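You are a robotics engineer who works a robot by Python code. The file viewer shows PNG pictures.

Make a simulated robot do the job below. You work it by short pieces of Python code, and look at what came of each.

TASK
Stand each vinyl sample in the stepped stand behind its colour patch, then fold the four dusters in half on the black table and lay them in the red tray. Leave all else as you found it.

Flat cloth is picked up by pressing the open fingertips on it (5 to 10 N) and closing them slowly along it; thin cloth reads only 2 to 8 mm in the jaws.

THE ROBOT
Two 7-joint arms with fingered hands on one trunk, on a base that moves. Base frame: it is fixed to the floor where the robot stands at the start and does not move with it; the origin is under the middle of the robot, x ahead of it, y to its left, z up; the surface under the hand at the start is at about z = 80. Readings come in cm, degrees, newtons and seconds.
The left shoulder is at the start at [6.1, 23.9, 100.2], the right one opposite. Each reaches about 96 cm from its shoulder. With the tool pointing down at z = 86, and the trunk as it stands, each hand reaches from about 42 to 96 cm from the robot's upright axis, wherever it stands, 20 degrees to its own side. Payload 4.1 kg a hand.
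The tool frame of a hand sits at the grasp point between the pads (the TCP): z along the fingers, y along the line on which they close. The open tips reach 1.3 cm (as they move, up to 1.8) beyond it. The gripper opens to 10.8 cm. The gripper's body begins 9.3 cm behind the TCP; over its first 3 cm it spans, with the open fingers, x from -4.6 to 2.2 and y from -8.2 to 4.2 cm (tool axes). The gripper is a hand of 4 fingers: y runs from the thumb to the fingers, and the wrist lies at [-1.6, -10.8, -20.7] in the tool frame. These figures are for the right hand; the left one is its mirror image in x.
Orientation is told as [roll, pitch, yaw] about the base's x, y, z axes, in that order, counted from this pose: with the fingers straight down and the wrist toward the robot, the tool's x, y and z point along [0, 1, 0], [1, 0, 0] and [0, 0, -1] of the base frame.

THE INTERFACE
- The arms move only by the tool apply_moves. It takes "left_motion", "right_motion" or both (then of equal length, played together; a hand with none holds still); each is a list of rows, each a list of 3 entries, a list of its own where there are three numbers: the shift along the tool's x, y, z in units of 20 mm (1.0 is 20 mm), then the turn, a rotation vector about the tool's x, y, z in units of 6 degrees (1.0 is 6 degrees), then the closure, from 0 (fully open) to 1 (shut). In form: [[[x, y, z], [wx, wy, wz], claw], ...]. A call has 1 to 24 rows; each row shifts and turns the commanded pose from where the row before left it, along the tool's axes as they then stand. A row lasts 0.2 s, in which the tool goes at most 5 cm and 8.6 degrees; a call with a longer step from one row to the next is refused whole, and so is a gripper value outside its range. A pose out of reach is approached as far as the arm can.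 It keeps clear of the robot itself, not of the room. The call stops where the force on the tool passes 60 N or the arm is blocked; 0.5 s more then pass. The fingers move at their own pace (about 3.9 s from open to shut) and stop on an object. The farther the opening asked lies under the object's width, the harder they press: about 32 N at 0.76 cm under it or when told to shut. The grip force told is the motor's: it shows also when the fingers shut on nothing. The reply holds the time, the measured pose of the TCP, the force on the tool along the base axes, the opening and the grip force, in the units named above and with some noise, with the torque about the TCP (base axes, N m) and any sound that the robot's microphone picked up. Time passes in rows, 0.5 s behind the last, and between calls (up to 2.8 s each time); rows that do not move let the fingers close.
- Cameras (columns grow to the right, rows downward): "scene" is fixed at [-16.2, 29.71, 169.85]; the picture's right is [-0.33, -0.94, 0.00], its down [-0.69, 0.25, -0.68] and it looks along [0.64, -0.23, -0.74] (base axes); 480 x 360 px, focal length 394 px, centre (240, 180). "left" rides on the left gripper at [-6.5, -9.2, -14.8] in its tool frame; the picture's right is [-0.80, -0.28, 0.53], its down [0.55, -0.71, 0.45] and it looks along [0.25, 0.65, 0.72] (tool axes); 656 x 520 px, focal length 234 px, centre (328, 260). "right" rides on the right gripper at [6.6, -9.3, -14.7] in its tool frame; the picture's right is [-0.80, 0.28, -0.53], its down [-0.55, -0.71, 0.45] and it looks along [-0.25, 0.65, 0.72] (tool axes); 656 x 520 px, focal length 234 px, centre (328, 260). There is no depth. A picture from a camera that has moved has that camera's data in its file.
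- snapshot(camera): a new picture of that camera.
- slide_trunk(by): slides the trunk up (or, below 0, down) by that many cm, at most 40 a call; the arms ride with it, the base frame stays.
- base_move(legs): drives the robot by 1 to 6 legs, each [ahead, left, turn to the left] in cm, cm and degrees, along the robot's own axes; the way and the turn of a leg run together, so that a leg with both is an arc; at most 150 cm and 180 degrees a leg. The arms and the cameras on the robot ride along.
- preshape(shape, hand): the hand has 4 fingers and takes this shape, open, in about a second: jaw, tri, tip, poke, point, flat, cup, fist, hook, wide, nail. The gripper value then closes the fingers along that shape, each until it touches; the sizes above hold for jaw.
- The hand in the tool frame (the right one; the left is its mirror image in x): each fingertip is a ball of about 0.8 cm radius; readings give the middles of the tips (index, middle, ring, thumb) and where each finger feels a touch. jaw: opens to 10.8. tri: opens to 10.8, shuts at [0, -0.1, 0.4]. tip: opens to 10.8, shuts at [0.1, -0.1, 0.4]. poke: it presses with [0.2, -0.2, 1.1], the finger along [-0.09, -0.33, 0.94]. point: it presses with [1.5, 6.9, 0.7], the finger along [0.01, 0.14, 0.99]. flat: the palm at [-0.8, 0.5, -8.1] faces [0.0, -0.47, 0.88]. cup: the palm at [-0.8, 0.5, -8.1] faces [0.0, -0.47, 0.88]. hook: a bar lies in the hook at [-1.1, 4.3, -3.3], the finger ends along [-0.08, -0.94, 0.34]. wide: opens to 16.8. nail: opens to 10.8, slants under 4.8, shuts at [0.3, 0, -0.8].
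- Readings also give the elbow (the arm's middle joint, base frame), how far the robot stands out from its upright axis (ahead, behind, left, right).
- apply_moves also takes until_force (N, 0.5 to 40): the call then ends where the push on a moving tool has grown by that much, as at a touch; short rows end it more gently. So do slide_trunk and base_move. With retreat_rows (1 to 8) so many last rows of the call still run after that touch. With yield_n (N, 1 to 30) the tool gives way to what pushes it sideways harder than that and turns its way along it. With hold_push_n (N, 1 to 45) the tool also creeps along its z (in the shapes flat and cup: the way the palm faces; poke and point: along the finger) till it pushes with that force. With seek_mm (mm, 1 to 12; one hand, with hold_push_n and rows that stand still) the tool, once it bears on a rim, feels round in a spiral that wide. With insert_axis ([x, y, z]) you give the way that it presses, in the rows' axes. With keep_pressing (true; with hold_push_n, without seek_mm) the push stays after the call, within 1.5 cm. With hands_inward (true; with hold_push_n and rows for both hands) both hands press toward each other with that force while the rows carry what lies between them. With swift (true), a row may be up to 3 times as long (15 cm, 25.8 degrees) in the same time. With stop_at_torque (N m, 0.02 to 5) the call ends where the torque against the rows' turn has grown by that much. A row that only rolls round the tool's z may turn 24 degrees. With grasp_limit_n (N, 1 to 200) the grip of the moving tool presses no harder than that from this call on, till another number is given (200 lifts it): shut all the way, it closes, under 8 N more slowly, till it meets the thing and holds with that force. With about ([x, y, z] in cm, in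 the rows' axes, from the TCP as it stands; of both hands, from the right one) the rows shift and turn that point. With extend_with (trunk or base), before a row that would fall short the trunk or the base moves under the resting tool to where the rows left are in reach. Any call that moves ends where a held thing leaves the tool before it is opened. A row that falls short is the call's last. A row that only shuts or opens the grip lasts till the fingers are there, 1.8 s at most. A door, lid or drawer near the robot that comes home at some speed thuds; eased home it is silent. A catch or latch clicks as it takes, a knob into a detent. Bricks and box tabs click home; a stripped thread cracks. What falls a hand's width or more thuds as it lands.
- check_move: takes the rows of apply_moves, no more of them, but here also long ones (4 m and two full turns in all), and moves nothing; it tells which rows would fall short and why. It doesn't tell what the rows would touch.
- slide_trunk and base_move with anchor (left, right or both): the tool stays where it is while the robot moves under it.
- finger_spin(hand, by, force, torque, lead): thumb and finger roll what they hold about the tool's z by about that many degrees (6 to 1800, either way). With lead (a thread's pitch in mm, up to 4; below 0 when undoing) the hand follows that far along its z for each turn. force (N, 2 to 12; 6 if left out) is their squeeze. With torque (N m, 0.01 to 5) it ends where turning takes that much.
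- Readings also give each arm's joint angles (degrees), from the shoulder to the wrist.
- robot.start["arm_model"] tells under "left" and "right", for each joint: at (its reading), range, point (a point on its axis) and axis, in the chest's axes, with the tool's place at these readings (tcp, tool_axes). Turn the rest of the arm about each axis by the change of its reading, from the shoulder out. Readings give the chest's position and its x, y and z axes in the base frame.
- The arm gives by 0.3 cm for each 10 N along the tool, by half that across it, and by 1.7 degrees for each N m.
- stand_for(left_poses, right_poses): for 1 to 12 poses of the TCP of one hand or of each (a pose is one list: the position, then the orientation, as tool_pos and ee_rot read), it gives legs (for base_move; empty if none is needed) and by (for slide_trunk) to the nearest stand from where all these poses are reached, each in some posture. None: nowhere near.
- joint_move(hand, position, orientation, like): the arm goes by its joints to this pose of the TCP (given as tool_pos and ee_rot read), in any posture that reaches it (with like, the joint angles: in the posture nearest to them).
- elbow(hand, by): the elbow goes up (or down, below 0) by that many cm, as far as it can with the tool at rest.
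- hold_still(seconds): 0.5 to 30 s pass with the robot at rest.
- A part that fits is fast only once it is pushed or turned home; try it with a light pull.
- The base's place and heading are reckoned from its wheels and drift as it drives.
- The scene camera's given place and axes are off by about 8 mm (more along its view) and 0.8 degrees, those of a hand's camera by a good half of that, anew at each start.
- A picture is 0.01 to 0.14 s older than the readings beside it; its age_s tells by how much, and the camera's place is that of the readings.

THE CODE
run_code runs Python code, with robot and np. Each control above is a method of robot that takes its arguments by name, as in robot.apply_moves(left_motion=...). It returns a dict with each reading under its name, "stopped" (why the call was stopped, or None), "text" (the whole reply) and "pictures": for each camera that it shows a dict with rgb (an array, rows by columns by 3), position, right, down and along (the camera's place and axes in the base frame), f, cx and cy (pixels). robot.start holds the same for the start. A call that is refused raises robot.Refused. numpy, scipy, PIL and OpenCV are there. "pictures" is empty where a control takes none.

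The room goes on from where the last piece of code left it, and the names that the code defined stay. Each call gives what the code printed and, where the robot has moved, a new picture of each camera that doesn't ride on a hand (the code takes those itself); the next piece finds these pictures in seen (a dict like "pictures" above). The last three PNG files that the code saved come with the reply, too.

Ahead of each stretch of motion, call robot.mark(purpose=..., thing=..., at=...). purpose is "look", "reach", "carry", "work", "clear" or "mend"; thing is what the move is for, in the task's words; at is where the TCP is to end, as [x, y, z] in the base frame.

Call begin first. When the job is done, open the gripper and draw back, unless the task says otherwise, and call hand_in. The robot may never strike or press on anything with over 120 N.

Request:
begin()

```text
The code runs in /workdir/runs/start0.
time_s: 0.0
left_tool_pos: [37.6, 56.06, 105.24]
left_ee_rot: [0.0, 0.0, 0.1]
left_wrist_force: [0.0, 0.0, 0.0]
left_wrist_torque: [0.0, 0.0, 0.0]
left_grip_width: 10.76
left_grip_force: 0.0
left_shape: jaw
left_fingertips: [[-0.86, 6.09, 0.42], [1.0, 6.26, 0.43], [2.81, 6.18, -0.01], [0.69, -6.1, 0.25]]
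left_joint angles: [-24.9, 87.1, 72.2, 120.6, 99.4, -98.0, 24.4]
left_elbow: [2.6, 62.1, 101.81]
right_tool_pos: [59.1, 5.14, 102.8]
right_ee_rot: [-0.1, 0.1, 0.0]
right_wrist_force: [0.0, 0.0, 0.0]
right_wrist_torque: [0.0, 0.0, 0.0]
right_grip_width: 10.79
right_grip_force: 0.1
right_shape: jaw
right_fingertips: [[0.93, 6.11, 0.47], [-1.01, 6.25, 0.42], [-2.79, 6.14, -0.02], [-0.72, -6.1, 0.24]]
right_joint angles: [109.9, 37.7, -67.0, 87.6, -102.0, 92.8, -107.2]
right_elbow: [43.31, -29.2, 119.0]
trunk travel left (down, up): [-50.7, 43.3]
robot x, y, heading: [0.17, -0.29, -0.0]
stands out: [67.0, 29.0, 69.0, 36.0]
chest position: [0.3, 0.22, 99.96]
chest axes: [[1.0, -0.0001, -0.0029], [0.0001, 1.0, -0.0022], [0.0029, 0.0022, 1.0]]
at 0 s; pictures: scene
```

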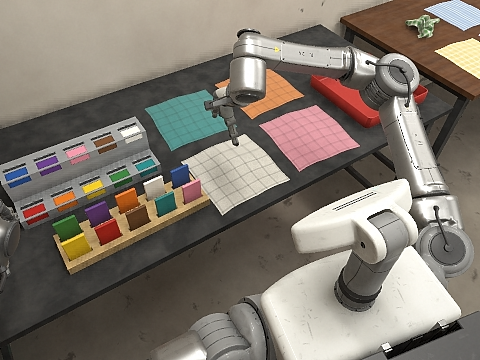

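```python
from PIL import Image
import json
print(robot.start.keys())
def save(p,name,scale=1):
    im=Image.fromarray(np.asarray(p['rgb']).astype(np.uint8))
    if scale!=1: im=im.resize((int(im.width*scale),int(im.height*scale)),Image.LANCZOS)
    im.save(name)
P={}
for c in ['scene','left','right']:
    r=robot.snapshot(camera=c)
    p=r['pictures'][c]; P[c]=p
    print(c,{k:v for k,v in p.items() if k!='rgb'})
    save(p,c+'.png',3 if c=='scene' else 2)
print(robot.start['arm_model'])
```

```text
dict_keys(['stopped', 'text', 'time_s', 'left_tool_pos', 'left_ee_rot', 'left_wrist_force', 'left_wrist_torque', 'left_grip_width', 'left_grip_force', 'left_shape', 'left_fingertips', 'left_joint angles', 'left_elbow', 'right_tool_pos', 'right_ee_rot', 'right_wrist_force', 'right_wrist_torque', 'right_grip_width', 'right_grip_force', 'right_shape', 'right_fingertips', 'right_joint angles', 'right_elbow', 'trunk travel left (down, up)', 'robot x, y, heading', 'stands out', 'chest position', 'chest axes', 'pictures', 'arm_model'])
scene {'position': array([-16.2 ,  29.71, 169.85]), 'right': array([-0.3333, -0.9428,  0.    ]), 'down': array([-0.695 ,  0.2457, -0.6757]), 'along': array([ 0.6371, -0.2252, -0.7372]), 'f': 393.7, 'cx': 240.0, 'cy': 180.0, 'age_s': 0.018}
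left {'position': array([ 28.32,  49.4 , 119.99]), 'right': array([-0.2825, -0.7983, -0.532 ]), 'down': array([-0.7074,  0.548 , -0.4466]), 'along': array([ 0.648 ,  0.2502, -0.7194]), 'f': 234.5, 'cx': 328.0, 'cy': 260.0, 'age_s': 0.024}
right {'position': array([ 49.9 ,  11.68, 117.57]), 'right': array([ 0.284 , -0.797 ,  0.5332]), 'down': array([-0.7067, -0.5498, -0.4453]), 'along': array([ 0.648 , -0.2504, -0.7193]), 'f': 234.5, 'cx': 328.0, 'cy': 260.0, 'age_s': 0.021}
{'left': {'at': [-24.87, 87.11, 72.19, 120.61, 99.42, -97.98, 24.37], 'range': [[-66.0, 170.0], [-23.0, 147.0], [-147.0, 147.0], [2.0, 144.0], [-164.0, 164.0], [-115.0, 115.0], [-172.0, 172.0]], 'point': [[6.71, 16.35, 0.09], [5.79, 23.65, 0.29], [4.13, 35.01, 0.08], [2.32, 61.87, 1.96], [9.67, 60.4, 10.04], [26.04, 57.13, 26.41], [29.37, 57.15, 22.04]], 'axis': [[0.0009, -0.9547, -0.2976], [0.9085, 0.1251, -0.3988], [0.1443, -0.9894, 0.0182], [0.7449, 0.0965, -0.6602], [-0.6341, 0.4101, -0.6555], [-0.3266, -0.9105, -0.2537], [-0.6061, -0.0043, 0.7954]], 'slides': [False, False, False, False, False, False, False], 'tcp': [36.97, 55.61, 5.77], 'tool_axes': [[-0.0018, 1.0, 0.004], [1.0, 0.0018, 0.0054], [0.0054, 0.004, -1.0]]}, 'right': {'at': [109.89, 37.7, -67.04, 87.63, -102.03, 92.77, -107.24], 'range': [[-66.0, 170.0], [-23.0, 147.0], [-147.0, 147.0], [2.0, 144.0], [-164.0, 164.0], [-115.0, 115.0], [-172.0, 172.0]], 'point': [[6.71, -16.78, 0.01], [8.74, -23.29, 2.79], [18.84, -26.06, 7.5], [42.95, -29.49, 19.13], [47.88, -20.31, 22.72], [47.56, 3.04, 23.88], [50.89, 3.05, 19.51]], 'axis': [[-0.0009, -0.956, 0.2935], [0.3428, -0.276, -0.898], [0.8795, -0.2415, 0.41], [-0.4444, -0.1088, 0.8892], [0.2064, 0.9535, 0.2198], [-0.76, 0.2977, -0.5778], [0.6056, 0.0016, -0.7957]], 'slides': [False, False,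 False, False, False, False, False], 'tcp': [58.49, 4.7, 3.24], 'tool_axes': [[0.0001, 1.0, 0.0021], [1.0, -0.0001, 0.0048], [0.0048, 0.0021, -1.0]]}}
at 0 s; pictures: scene.png, left.png, right.png
```

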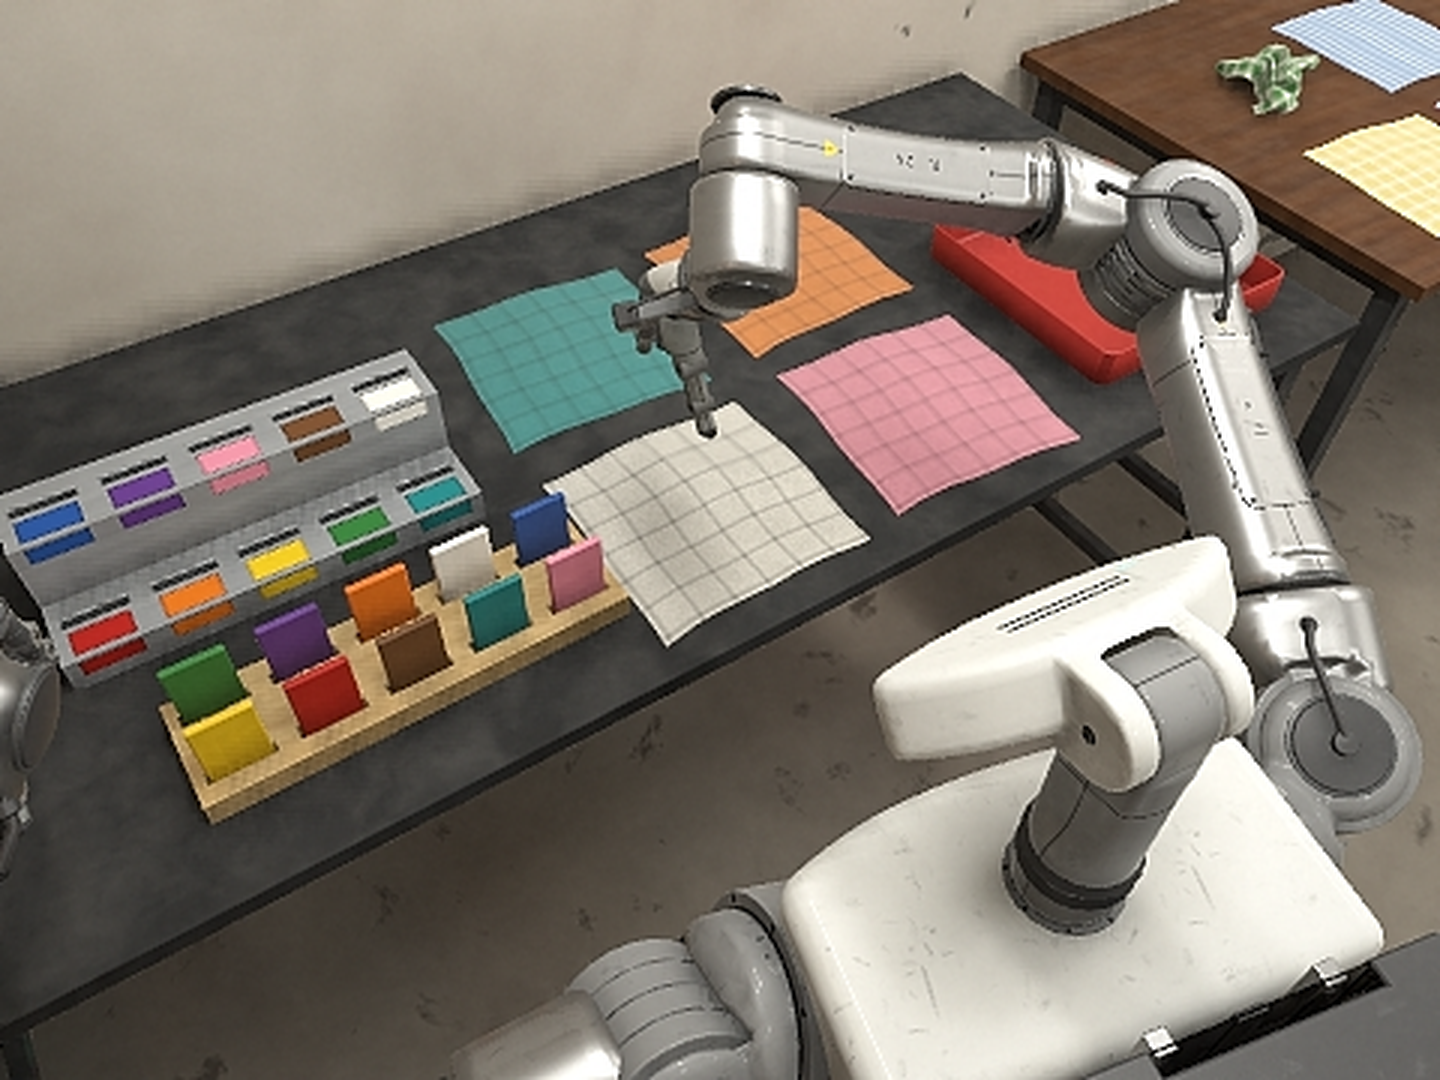

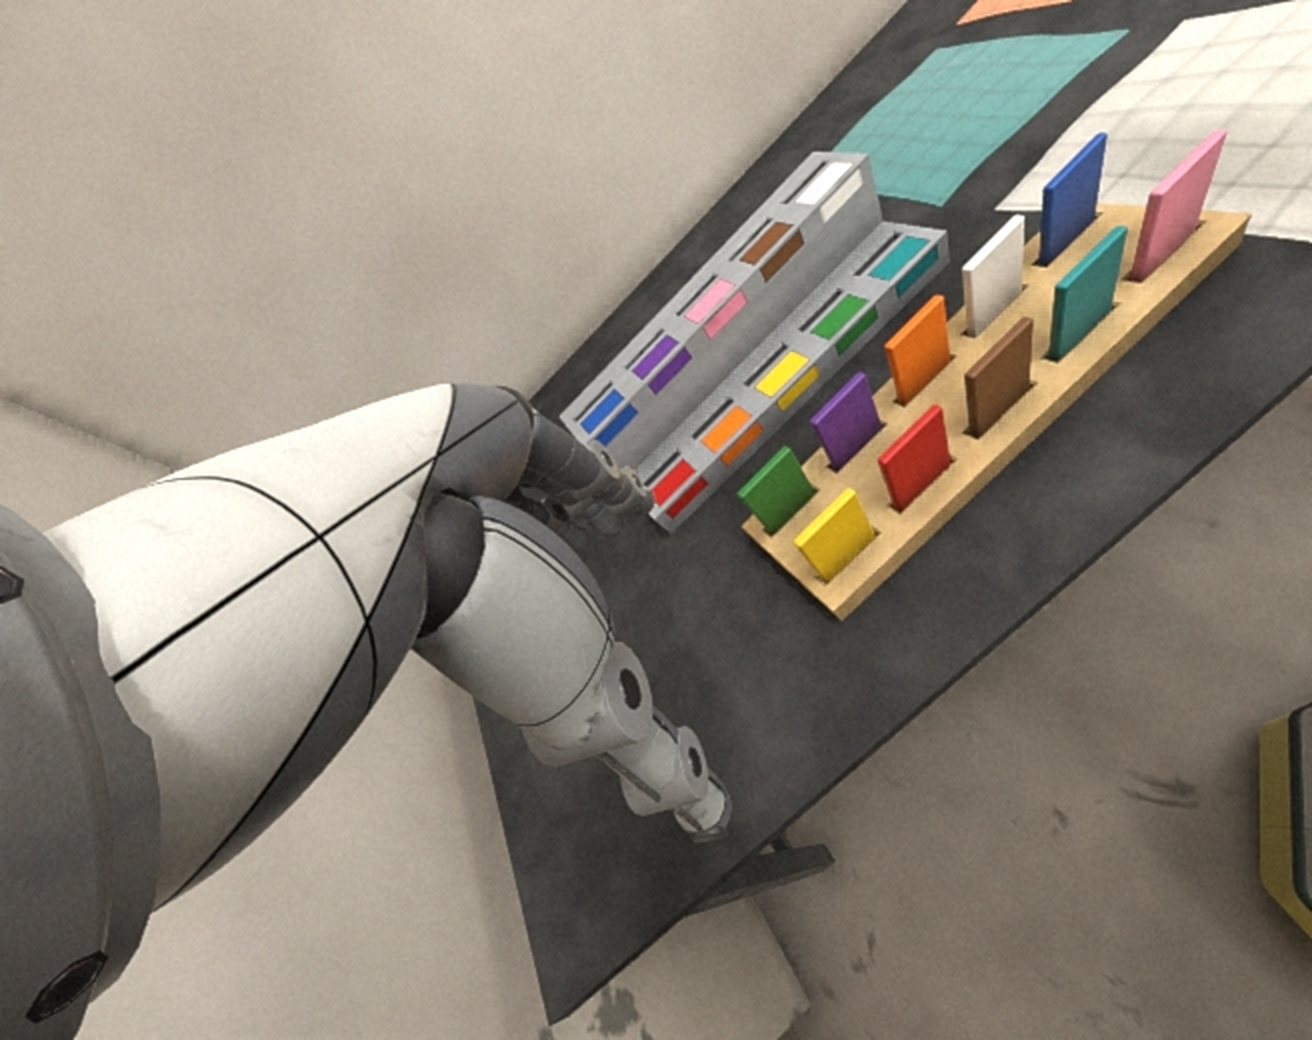

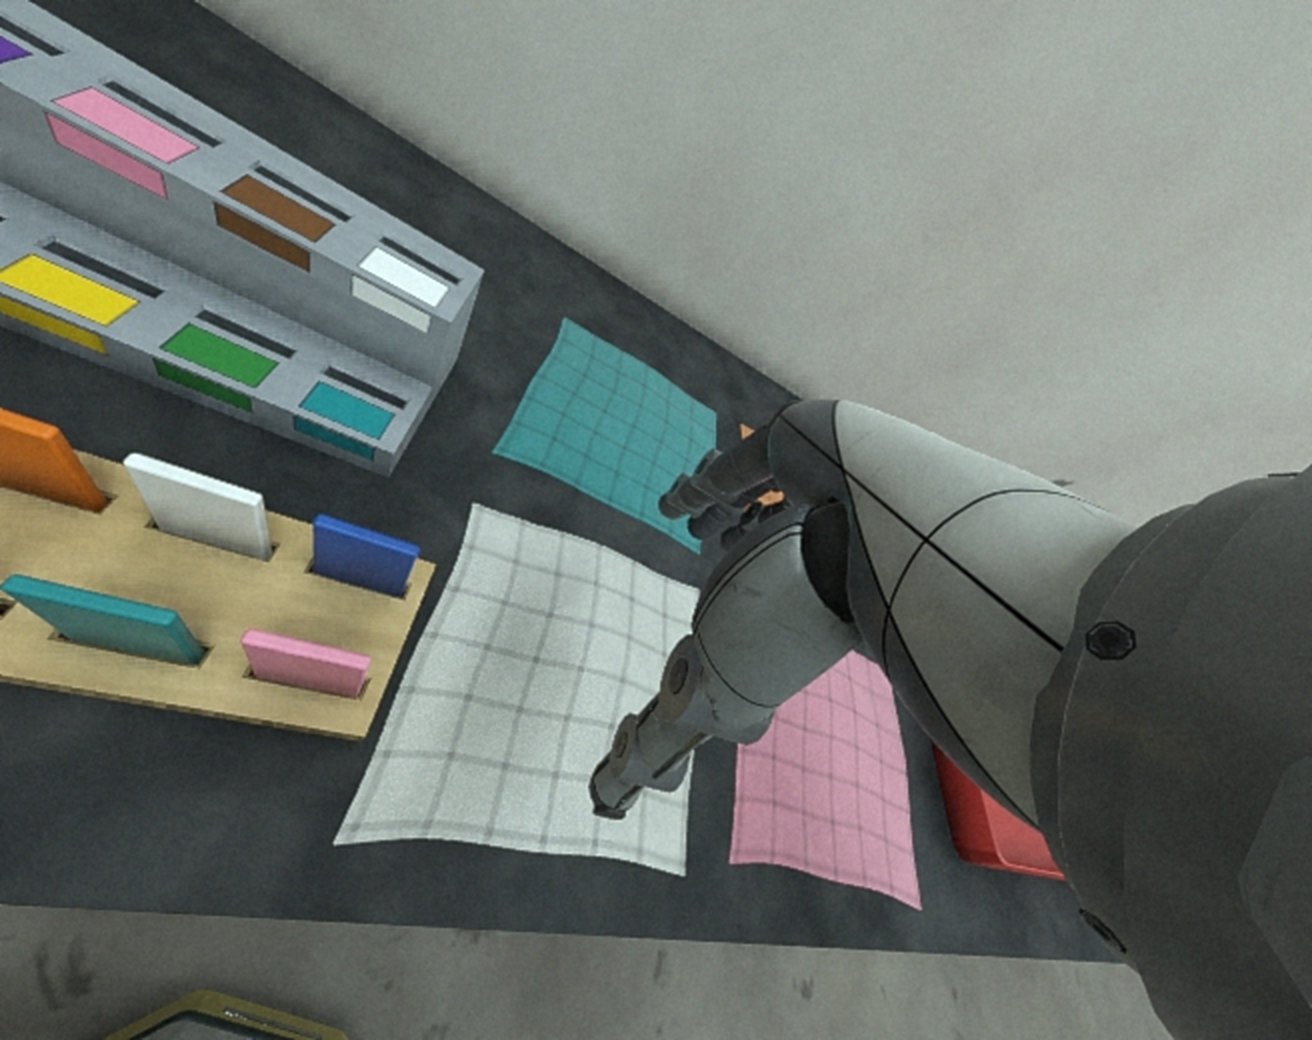

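```python
import cv2
from PIL import ImageDraw
from scipy.spatial.transform import Rotation as Rot
def grab(c,n=6):
    ps=[robot.snapshot(camera=c)['pictures'][c] for _ in range(n)]
    p=dict(ps[-1]); p['rgb']=np.mean([np.asarray(q['rgb'],float) for q in ps],0)
    for k in ['position','right','down','along']: p[k]=np.mean([q[k] for q in ps],0)
    return p
def ray(p,u,v):
    d=p['along']+p['right']*(u-p['cx'])/p['f']+p['down']*(v-p['cy'])/p['f']
    return d/np.linalg.norm(d)
def onz(p,u,v,z):
    d=ray(p,u,v); return p['position']+d*(z-p['position'][2])/d[2]
def proj(p,X):
    X=np.asarray(X,float); d=X-p['position']; w=d@p['along']
    return np.stack([p['cx']+p['f']*(d@p['right'])/w,p['cy']+p['f']*(d@p['down'])/w],-1)
def tri(obs):
    A=np.zeros((3,3));b=np.zeros(3)
    for p,u,v in obs:
        d=ray(p,u,v);M=np.eye(3)-np.outer(d,d);A+=M;b+=M@p['position']
    X=np.linalg.solve(A,b)
    return X,[np.round(proj(p,X)-[u,v],1) for p,u,v in obs]
def crop(p,box,s,name,pts=None,grid=10,lines=None,gamma=1.0):
    x0,y0,x1,y1=box
    a=np.clip(np.asarray(p['rgb'],float),0,255)
    a=255*(a/255)**gamma
    im=Image.fromarray(a.astype(np.uint8)).crop(box).resize((int((x1-x0)*s),int((y1-y0)*s)),Image.BICUBIC)
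    d=ImageDraw.Draw(im)
    if grid:
        for x in range(int(np.ceil(x0/grid))*grid,x1,grid):
            d.line([((x-x0)*s,0),((x-x0)*s,6)],fill=(255,255,0)); d.text(((x-x0)*s+2,6),str(x),fill=(255,255,0))
        for y in range(int(np.ceil(y0/grid))*grid,y1,grid):
            d.line([(0,(y-y0)*s),(6,(y-y0)*s)],fill=(255,255,0)); d.text((8,(y-y0)*s-4),str(y),fill=(255,255,0))
    if lines is not None:
        for L in lines:
            d.line([((u-x0)*s,(v-y0)*s) for u,v in L],fill=(0,255,255))
    if pts is not None:
        for u,v in pts:
            X,Y=(u-x0)*s,(v-y0)*s
            d.line([(X-4,Y),(X+4,Y)],fill=(255,0,255)); d.line([(X,Y-4),(X,Y+4)],fill=(255,0,255))
    im.save(name)
S0,L0,R0=grab('scene'),grab('left'),grab('right')
crop(S0,(0,105,220,285),6,'a.png')
crop(L0,(270,55,640,320),4,'b.png',grid=20)
crop(R0,(0,0,260,380),4,'c.png',grid=20)
print(robot.snapshot(camera='scene')['text'])
```

```text
taken
at 0 s; pictures: a.png, b.png, c.png
```

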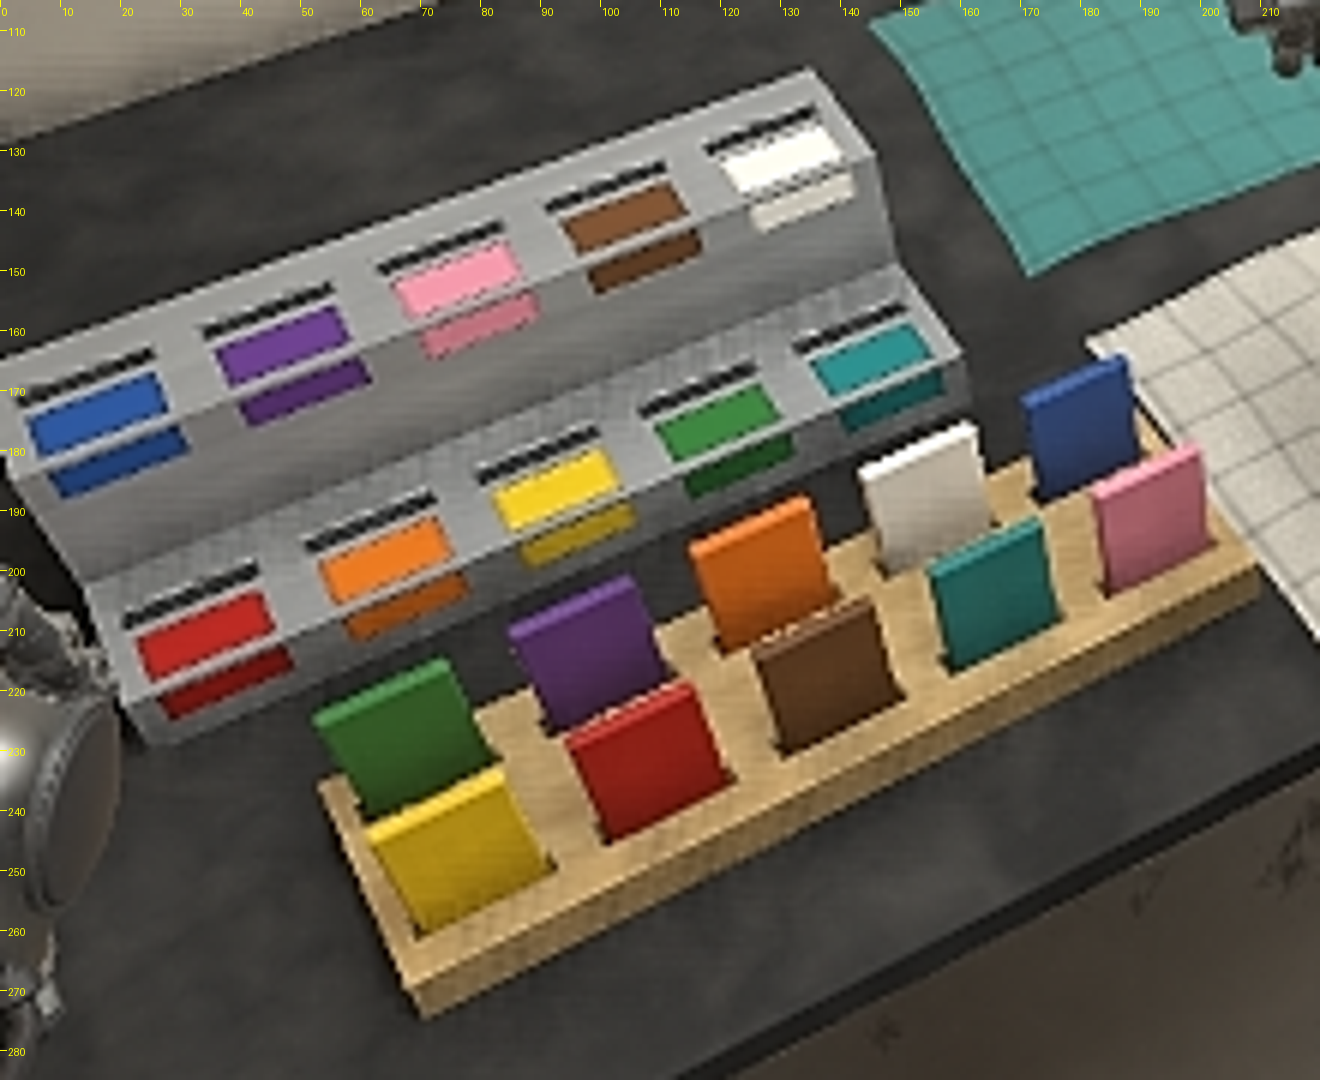

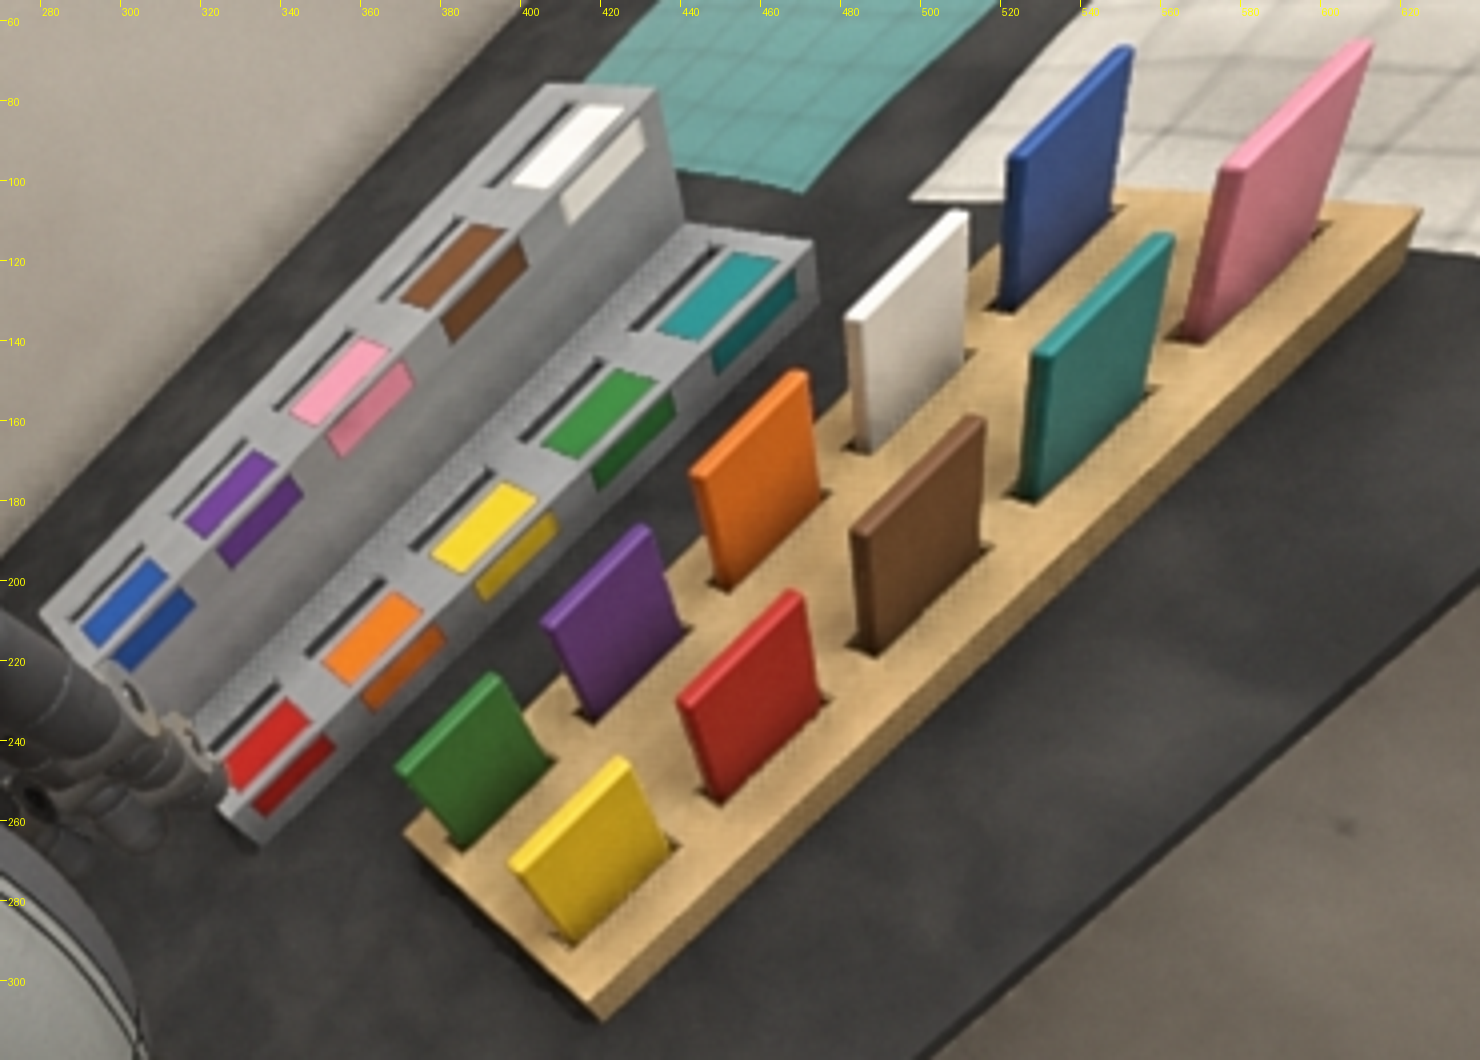

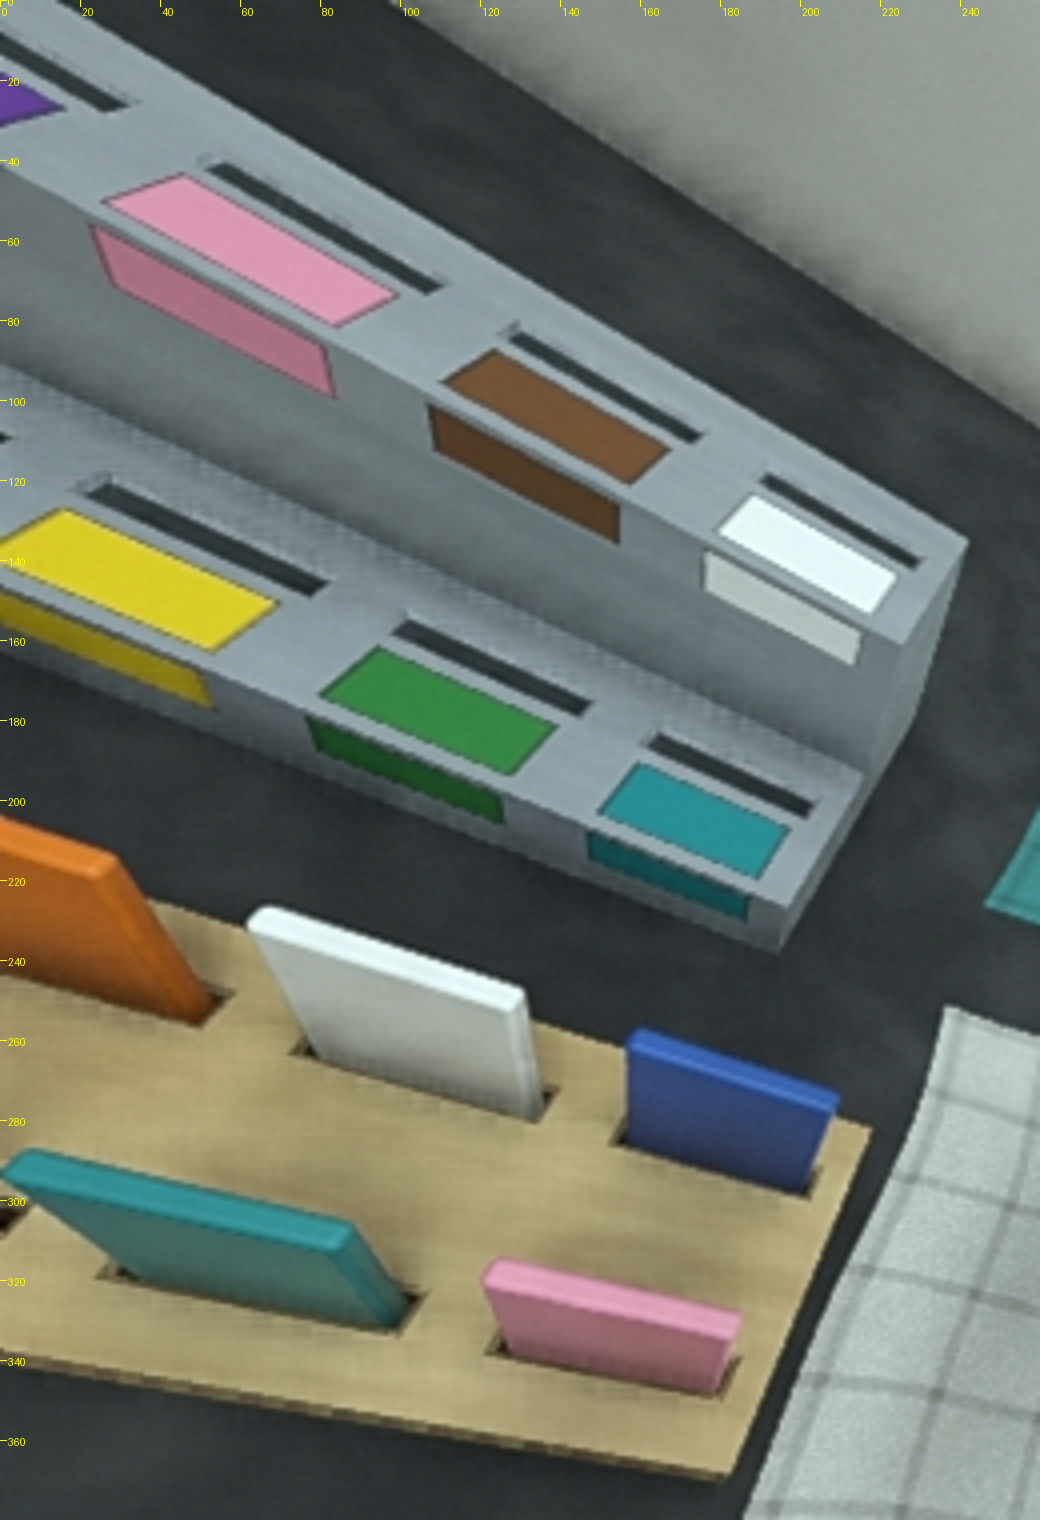

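```python
s_=lambda X,Y:(S0,X/6,Y/6+105)
l_=lambda X,Y:(L0,X/4+270,Y/4+55)
r_=lambda X,Y:(R0,X/4,Y/4)
C={
'top_back_r':[s_(810,68),l_(546,85),r_(968,541)],
'top_front_r':[s_(875,153),l_(655,89),r_(902,644)],
'low_back_r':[s_(898,265),l_(686,224),r_(863,775)],
'low_front_r':[s_(962,353),l_(812,242),r_(790,906)],
'low_front_r_bot':[l_(819,300),r_(778,953)],
'low_front_l':[s_(120,708),l_(218,810)],
'low_front_l_bot':[s_(150,750),l_(258,850)],
'rack_fr':[s_(1257,562),l_(1422,209),r_(731,1473)],
'rack_br':[l_(1118,187),r_(871,1130)],
'rack_fl':[s_(414,982),l_(589,998)],
'rack_bl':[s_(320,789),l_(404,831)],
'rack_fl_bot':[s_(425,1020),l_(603,1021)],
'teal_nl':[s_(1030,276),l_(804,192),r_(985,906)],
'white_fl':[s_(1087,343),l_(910,199),r_(946,1006)],
'wp_bl':[s_(720,163),l_(512,186),r_(752,494)],
'wp_br':[s_(822,125),l_(590,105),r_(897,576)],
'wp_fr':[s_(843,157),l_(626,106),r_(872,615)],
'wp_fl':[s_(742,196),l_(547,189),r_(717,531)],
'tp_bl':[s_(810,362),l_(656,335),r_(639,763)],
'tp_br':[s_(912,321),l_(739,252),r_(791,829)],
'tp_fr':[s_(934,355),l_(779,257),r_(759,879)],
'tp_fl':[s_(831,397),l_(698,341),r_(597,811)],
'pink_tl':[s_(1093,487),l_(1231,168),r_(491,1270)],
'pink_tr':[s_(1197,446),l_(1364,40),r_(737,1322)],
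'blue_tl':[s_(1023,398),l_(1017,156),r_(634,1037)],
'blue_tr':[s_(1125,356),l_(1126,45),r_(836,1103)],
'white_tl':[s_(860,468),l_(854,318),r_(258,915)],
'white_tr':[s_(973,423),l_(960,210),r_(521,998)],
'teal_tl':[s_(927,565),l_(1042,353),r_(15,1163)],
'teal_tr':[s_(1038,519),l_(1165,233),r_(345,1236)],
'yel_tl':[s_(368,830),l_(515,866)],
'yel_tr':[s_(499,772),l_(624,759)],
'gr_tl':[s_(315,716),l_(401,771)],
'gr_tr':[s_(442,662),l_(495,675)],
}
for k,o in C.items():
    X,e=tri(o); print(k,np.round(X,2),[list(map(float,x)) for x in e])
```

```text
top_back_r [88.02 26.3  90.56] [[6.2, 2.0], [-3.8, 2.7], [-2.3, -8.2]]
top_front_r [79.77 24.46 90.81] [[5.9, 1.9], [-3.8, 2.2], [-3.3, -8.4]]
low_back_r [79.33 24.48 83.48] [[6.1, 1.7], [-3.5, 1.3], [-4.0, -7.2]]
low_front_r [71.43 22.64 83.78] [[6.2, 1.6], [-3.9, 0.7], [-5.8, -7.4]]
low_front_r_bot [71.44 21.62 79.58] [[0.8, 0.3], [0.2, -1.0]]
low_front_l [ 28.88  49.58 120.16] [[1.7, 3.1], [-322.6, -309.5]]
low_front_l_bot [ 31.62  50.71 116.  ] [[0.0, 0.0], [0.0, -0.2]]
rack_fr [53.75 12.58 83.66] [[5.3, 0.4], [-5.9, -1.3], [-10.5, -3.7]]
rack_br [64.47 13.77 82.42] [[-5.7, -1.6], [-1.3, 6.3]]
rack_fl [40.4  51.13 89.63] [[0.9, -1.0], [-0.7, 2.0]]
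rack_bl [46.09 52.73 95.14] [[0.0, -0.0], [-0.0, 0.0]]
rack_fl_bot [40.41 51.39 87.08] [[1.3, -1.4], [-1.1, 2.8]]
teal_nl [79.19 17.72 80.59] [[5.9, 1.8], [-3.0, -0.0], [-4.5, -6.7]]
white_fl [73.   16.21 80.94] [[5.5, 1.4], [-2.8, -0.4], [-5.3, -6.1]]
wp_bl [82.03 31.95 90.45] [[6.2, 1.9], [-4.3, 2.6], [-3.0, -8.3]]
wp_br [82.78 26.54 90.83] [[6.2, 2.0], [-4.3, 2.3], [-3.0, -8.2]]
wp_fr [80.05 25.95 90.85] [[6.2, 1.6], [-3.9, 2.7], [-3.7, -8.8]]
wp_fl [79.1  31.28 90.58] [[6.2, 1.6], [-4.1, 2.8], [-3.6, -8.8]]
tp_bl [73.79 30.11 83.12] [[6.3, 2.2], [-4.4, 0.8], [-4.6, -7.6]]
tp_br [74.54 24.62 83.69] [[6.2, 1.9], [-4.3, 0.6], [-4.9, -6.9]]
tp_fr [71.78 24.06 83.82] [[6.1, 1.5], [-3.5, 1.2], [-5.4, -7.8]]
tp_fl [70.79 29.47 83.47] [[6.5, 1.7], [-4.3, 1.3], [-5.6, -8.0]]
pink_tl [54.81 19.47 90.04] [[6.0, 1.5], [-6.9, -0.4], [-12.1, -7.3]]
pink_tr [55.88 14.45 90.27] [[5.4, 0.4], [-6.7, -0.1], [-11.1, -4.6]]
blue_tl [61.37 21.11 89.87] [[6.2, 1.6], [-5.6, 0.4], [-9.0, -8.2]]
blue_tr [62.41 16.03 90.18] [[5.7, 1.0], [-4.4, -0.1], [-8.5, -7.3]]
white_tl [59.71 29.   89.46] [[6.7, 2.1], [-6.4, 1.0], [-10.7, -10.3]]
white_tr [60.89 23.68 89.64] [[6.0, 1.4], [-5.5, 1.0], [-8.9, -8.2]]
teal_tl [53.01 27.3  89.61] [[6.6, 1.8], [-7.9, 0.6], [-16.5, -9.3]]
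teal_tr [54.19 22.15 89.73] [[6.1, 1.0], [-7.4, 0.9], [-13.5, -7.1]]
yel_tl [41.16 50.26 98.1 ] [[-0.0, 0.1], [0.0, -0.2]]
yel_tr [43.75 46.16 95.91] [[-0.2, 0.9], [-0.4, -1.8]]
gr_tl [ 44.48  51.22 100.46] [[-0.2, 2.0], [-1.2, -3.8]]
gr_tr [48.83 47.61 96.59] [[0.3, 2.2], [-1.9, -3.6]]
at 0 s; pictures: none, as the robot has not moved
```

```python
from scipy.optimize import least_squares
def corr(p,c):
    # c: 3 translation (cam axes, cm), 3 rotvec (cam axes, deg)
    R=np.stack([p['right'],p['down'],p['along']],1)
    U,_,Vt=np.linalg.svd(R);R=U@Vt
    q=dict(p); q['position']=p['position']+R@c[:3]
    R2=R@Rot.from_rotvec(np.radians(c[3:6])).as_matrix()
    q['right'],q['down'],q['along']=R2.T
    return q
keys=[k for k in C if k not in('low_front_l',)]
cams=[S0,L0,R0]
def ci(p): return [i for i,c in enumerate(cams) if c is p][0]
X0=np.array([tri(C[k])[0] for k in keys])
groups=[['top_back_r','top_front_r','wp_bl','wp_br','wp_fr','wp_fl'],['low_back_r','low_front_r','tp_bl','tp_br','tp_fr','tp_fl'],['rack_fr','rack_br','rack_fl','rack_bl'],['pink_tl','pink_tr','blue_tl','blue_tr','white_tl','white_tr','teal_tl','teal_tr','yel_tl','yel_tr','gr_tl','gr_tr'],['low_front_r_bot','low_front_l_bot','rack_fl_bot']]
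def res(x,show=False):
    cc=[corr(c,x[6*i:6*i+6]) for i,c in enumerate(cams)]
    X=x[18:].reshape(-1,3); r=[]
    for k,Xk in zip(keys,X):
        e=[]
        for p,u,v in C[k]:
            e+=list(proj(cc[ci(p)],Xk)-[u,v])
        r+=[a/0.5 for a in e]
        if show: print(k,np.round(Xk,2),np.round(e,1))
    for g in groups:
        z=np.array([X[keys.index(k),2] for k in g]); r+=list((z-z.mean())/0.05)
    r+=list(x[0:6]/[.6,.6,1.0,.6,.6,.6]); r+=list(x[6:12]/[.35,.35,.35,.35,.35,.35]); r+=list(x[12:18]/[.35,.35,.35,.35,.35,.35])
    return np.array(r)
sol=least_squares(res,np.r_[np.zeros(18),X0.ravel()],loss='soft_l1')
print(np.round(sol.x[:18].reshape(3,6),2),sol.cost); _=res(sol.x,True)
```

```text
[[ 0.63  0.13 -0.27 -0.33  0.87 -0.12]
 [ 0.05 -0.04  0.72  0.09 -0.06  0.27]
 [ 0.01 -0.08 -0.45  0.4  -0.16 -0.04]] 49.4874106138125
top_back_r [87.22 25.8  90.53] [ 0.2  0.1  0.1 -0.2 -0.1 -0.3]
top_front_r [79.38 24.01 90.53] [-0.3  0.1  0.2 -0.2 -0.  -0.1]
low_back_r [79.19 23.98 82.98] [-0.1 -0.2  0.2 -0.  -0.1 -0.1]
low_front_r [71.53 22.11 82.98] [ 0.2 -0.1  0.1 -0.  -0.1 -0.2]
low_front_r_bot [71.48 22.08 79.48] [ 0.1  0.2  0.1 -0.1]
low_front_l_bot [62.02 62.58 79.48] [-0.4  0.4  0.2 -0.5]
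rack_fr [54.02 11.69 81.96] [ 0.2 -0.1  0.2  0.5  0.1 -0.2]
rack_br [64.37 13.75 81.94] [-2.5 -2.2 -0.1  9.8]
rack_fl [43.99 51.42 81.94] [-0.5  0.1  0.2 -0.2]
rack_bl [55.61 54.57 81.94] [-0.1 -0.9  0.2  0.3]
rack_fl_bot [43.81 51.63 79.48] [-0.1 -0.4  0.1  0.2]
teal_nl [79.73 17.03 79.34] [ 0.2  0.2  0.   0.  -0.  -0.2]
white_fl [73.61 15.49 79.52] [-0.3 -0.1  0.2  0.1  0.1 -0. ]
wp_bl [81.16 31.42 90.54] [ 0.1 -0.  -0.3 -0.3 -0.1  0.1]
wp_br [82.32 26.07 90.56] [ 0.   0.2 -0.5  0.1  0.1  0.4]
wp_fr [79.68 25.46 90.55] [ 0.1 -0.2  0.1  0.4  0.1 -0. ]
wp_fl [78.42 30.77 90.55] [-0.  -0.3  0.   0.2 -0.   0.1]
tp_bl [73.34 29.62 82.97] [ 0.1  0.2 -0.1 -1.  -0.2 -0.1]
tp_br [74.55 24.14 82.99] [ 0.   0.2 -0.6 -0.1  0.   0.4]
tp_fr [71.84 23.58 83.  ] [-0.1 -0.1  0.4  0.8  0.2 -0.2]
tp_fl [70.56 29.01 83.  ] [ 0.2  0.  -0.1  0.3  0.1 -0. ]
pink_tl [54.82 18.96 88.98] [-0.1  0.6  0.2  0.   0.  -0.2]
pink_tr [56.14 13.7  88.99] [-0.2 -0.6 -0.2  0.2  0.1  0.7]
blue_tl [61.44 20.61 88.98] [ 0.   0.3 -0.1 -0.1  0.   0. ]
blue_tr [62.78 15.35 88.97] [-0.1 -0.3  0.3  0.1 -0.  -0.2]
white_tl [59.46 28.57 88.97] [ 0.4  0.6 -0.1 -0.2 -0.  -0.1]
white_tr [60.84 23.27 88.97] [-0.5 -0.1  0.1 -0.1  0.   0.1]
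teal_tl [52.82 26.88 88.98] [ 0.3  0.5 -0.1 -0.1 -0.  -0. ]
teal_tr [54.15 21.68 88.96] [-0.1 -0.4  0.  -0.1 -0.1  0. ]
yel_tl [46.72 50.78 88.98] [ 0.1  0.4 -0.1 -0.1]
yel_tr [48.03 45.59 88.98] [ 0.1 -0.2 -0.   0.1]
gr_tl [53.3  52.54 88.98] [ 0.1  0.3 -0.1 -0.1]
gr_tr [54.64 47.33 88.98] [ 0.2 -0.3 -0.1  0.2]
at 0 s; pictures: none, as the robot has not moved
```

```python
CAL={'scene':sol.x[0:6].copy(),'left':sol.x[6:12].copy(),'right':sol.x[12:18].copy()}
def topview(p,z,xr,yr,s=8,name=None,grid=10,pts=None,gamma=1.0):
    # picture: up = +x, left = +y
    xs=np.arange(xr[1],xr[0],-1/s)-0.5/s; ys=np.arange(yr[1],yr[0],-1/s)-0.5/s
    Xg,Yg=np.meshgrid(xs,ys,indexing='ij')
    Pw=np.stack([Xg,Yg,np.full_like(Xg,z)],-1)
    uv=proj(p,Pw)-0.5
    w=(Pw-p['position'])@p['along']; uv[w<1]=-100
    a=cv2.remap(np.asarray(p['rgb'],np.float32),uv[...,0].astype(np.float32),uv[...,1].astype(np.float32),cv2.INTER_CUBIC)
    a=255*(np.clip(a,0,255)/255)**gamma
    im=Image.fromarray(a.astype(np.uint8))
    if name:
        d=ImageDraw.Draw(im)
        for x in range(int(np.ceil(xr[0]/grid))*grid,int(xr[1])+1,grid):
            for y in range(int(np.ceil(yr[0]/grid))*grid,int(yr[1])+1,grid):
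                u,v=(yr[1]-y)*s,(xr[1]-x)*s
                d.line([(u-2,v),(u+2,v)],fill=(255,255,0)); d.line([(u,v-2),(u,v+2)],fill=(255,255,0))
            d.text((2,(xr[1]-x)*s-5),str(x),fill=(0,255,255))
        for y in range(int(np.ceil(yr[0]/grid))*grid,int(yr[1])+1,grid): d.text(((yr[1]-y)*s-5,2),str(y),fill=(0,255,255))
        if pts is not None:
            for q in pts:
                u,v=(yr[1]-q[1])*s,(xr[1]-q[0])*s
                d.line([(u-5,v),(u+5,v)],fill=(255,0,255)); d.line([(u,v-5),(u,v+5)],fill=(255,0,255))
        im.save(name)
    return a
Sc=corr(S0,CAL['scene']);Lc=corr(L0,CAL['left']);Rc=corr(R0,CAL['right'])
topview(Sc,79.5,(15,135),(-90,90),8,'a.png')
topview(Rc,79.5,(15,135),(-90,90),8,'b.png')
topview(Lc,79.5,(15,135),(-90,90),8,'c.png')
for pos in [[47.4,48.2,87],[47.4,48.2,98],[76,60,98],[76,60,108],[84,29,108],[84,29,98],[55,16,87]]:
    print(pos,robot.stand_for(left_poses=[pos+[0,0,13]]))
```

```text
[47.4, 48.2, 87] {'stopped': None, 'text': 'legs: []\nby: 0.0', 'legs': [], 'by': 0.0, 'pictures': {}}
[47.4, 48.2, 98] {'stopped': None, 'text': 'legs: []\nby: 0.0', 'legs': [], 'by': 0.0, 'pictures': {}}
[76, 60, 98] {'stopped': None, 'text': 'legs: [[15.0, 7.5, 0.0]]\nby: 0.0', 'legs': [[15.0, 7.5, 0.0]], 'by': 0.0, 'pictures': {}}
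[76, 60, 108] {'stopped': None, 'text': 'legs: [[15.0, 15.0, 0.0]]\nby: 0.0', 'legs': [[15.0, 15.0, 0.0]], 'by': 0.0, 'pictures': {}}
[84, 29, 108] {'stopped': None, 'text': 'legs: [[15.0, 0.0, 0.0]]\nby: 10.0', 'legs': [[15.0, 0.0, 0.0]], 'by': 10.0, 'pictures': {}}
[84, 29, 98] {'stopped': None, 'text': 'legs: [[15.0, 0.0, 0.0]]\nby: 0.0', 'legs': [[15.0, 0.0, 0.0]], 'by': 0.0, 'pictures': {}}
[55, 16, 87] {'stopped': None, 'text': 'legs: []\nby: 0.0', 'legs': [], 'by': 0.0, 'pictures': {}}
at 0 s; pictures: scene, a.png, b.png, c.png
```

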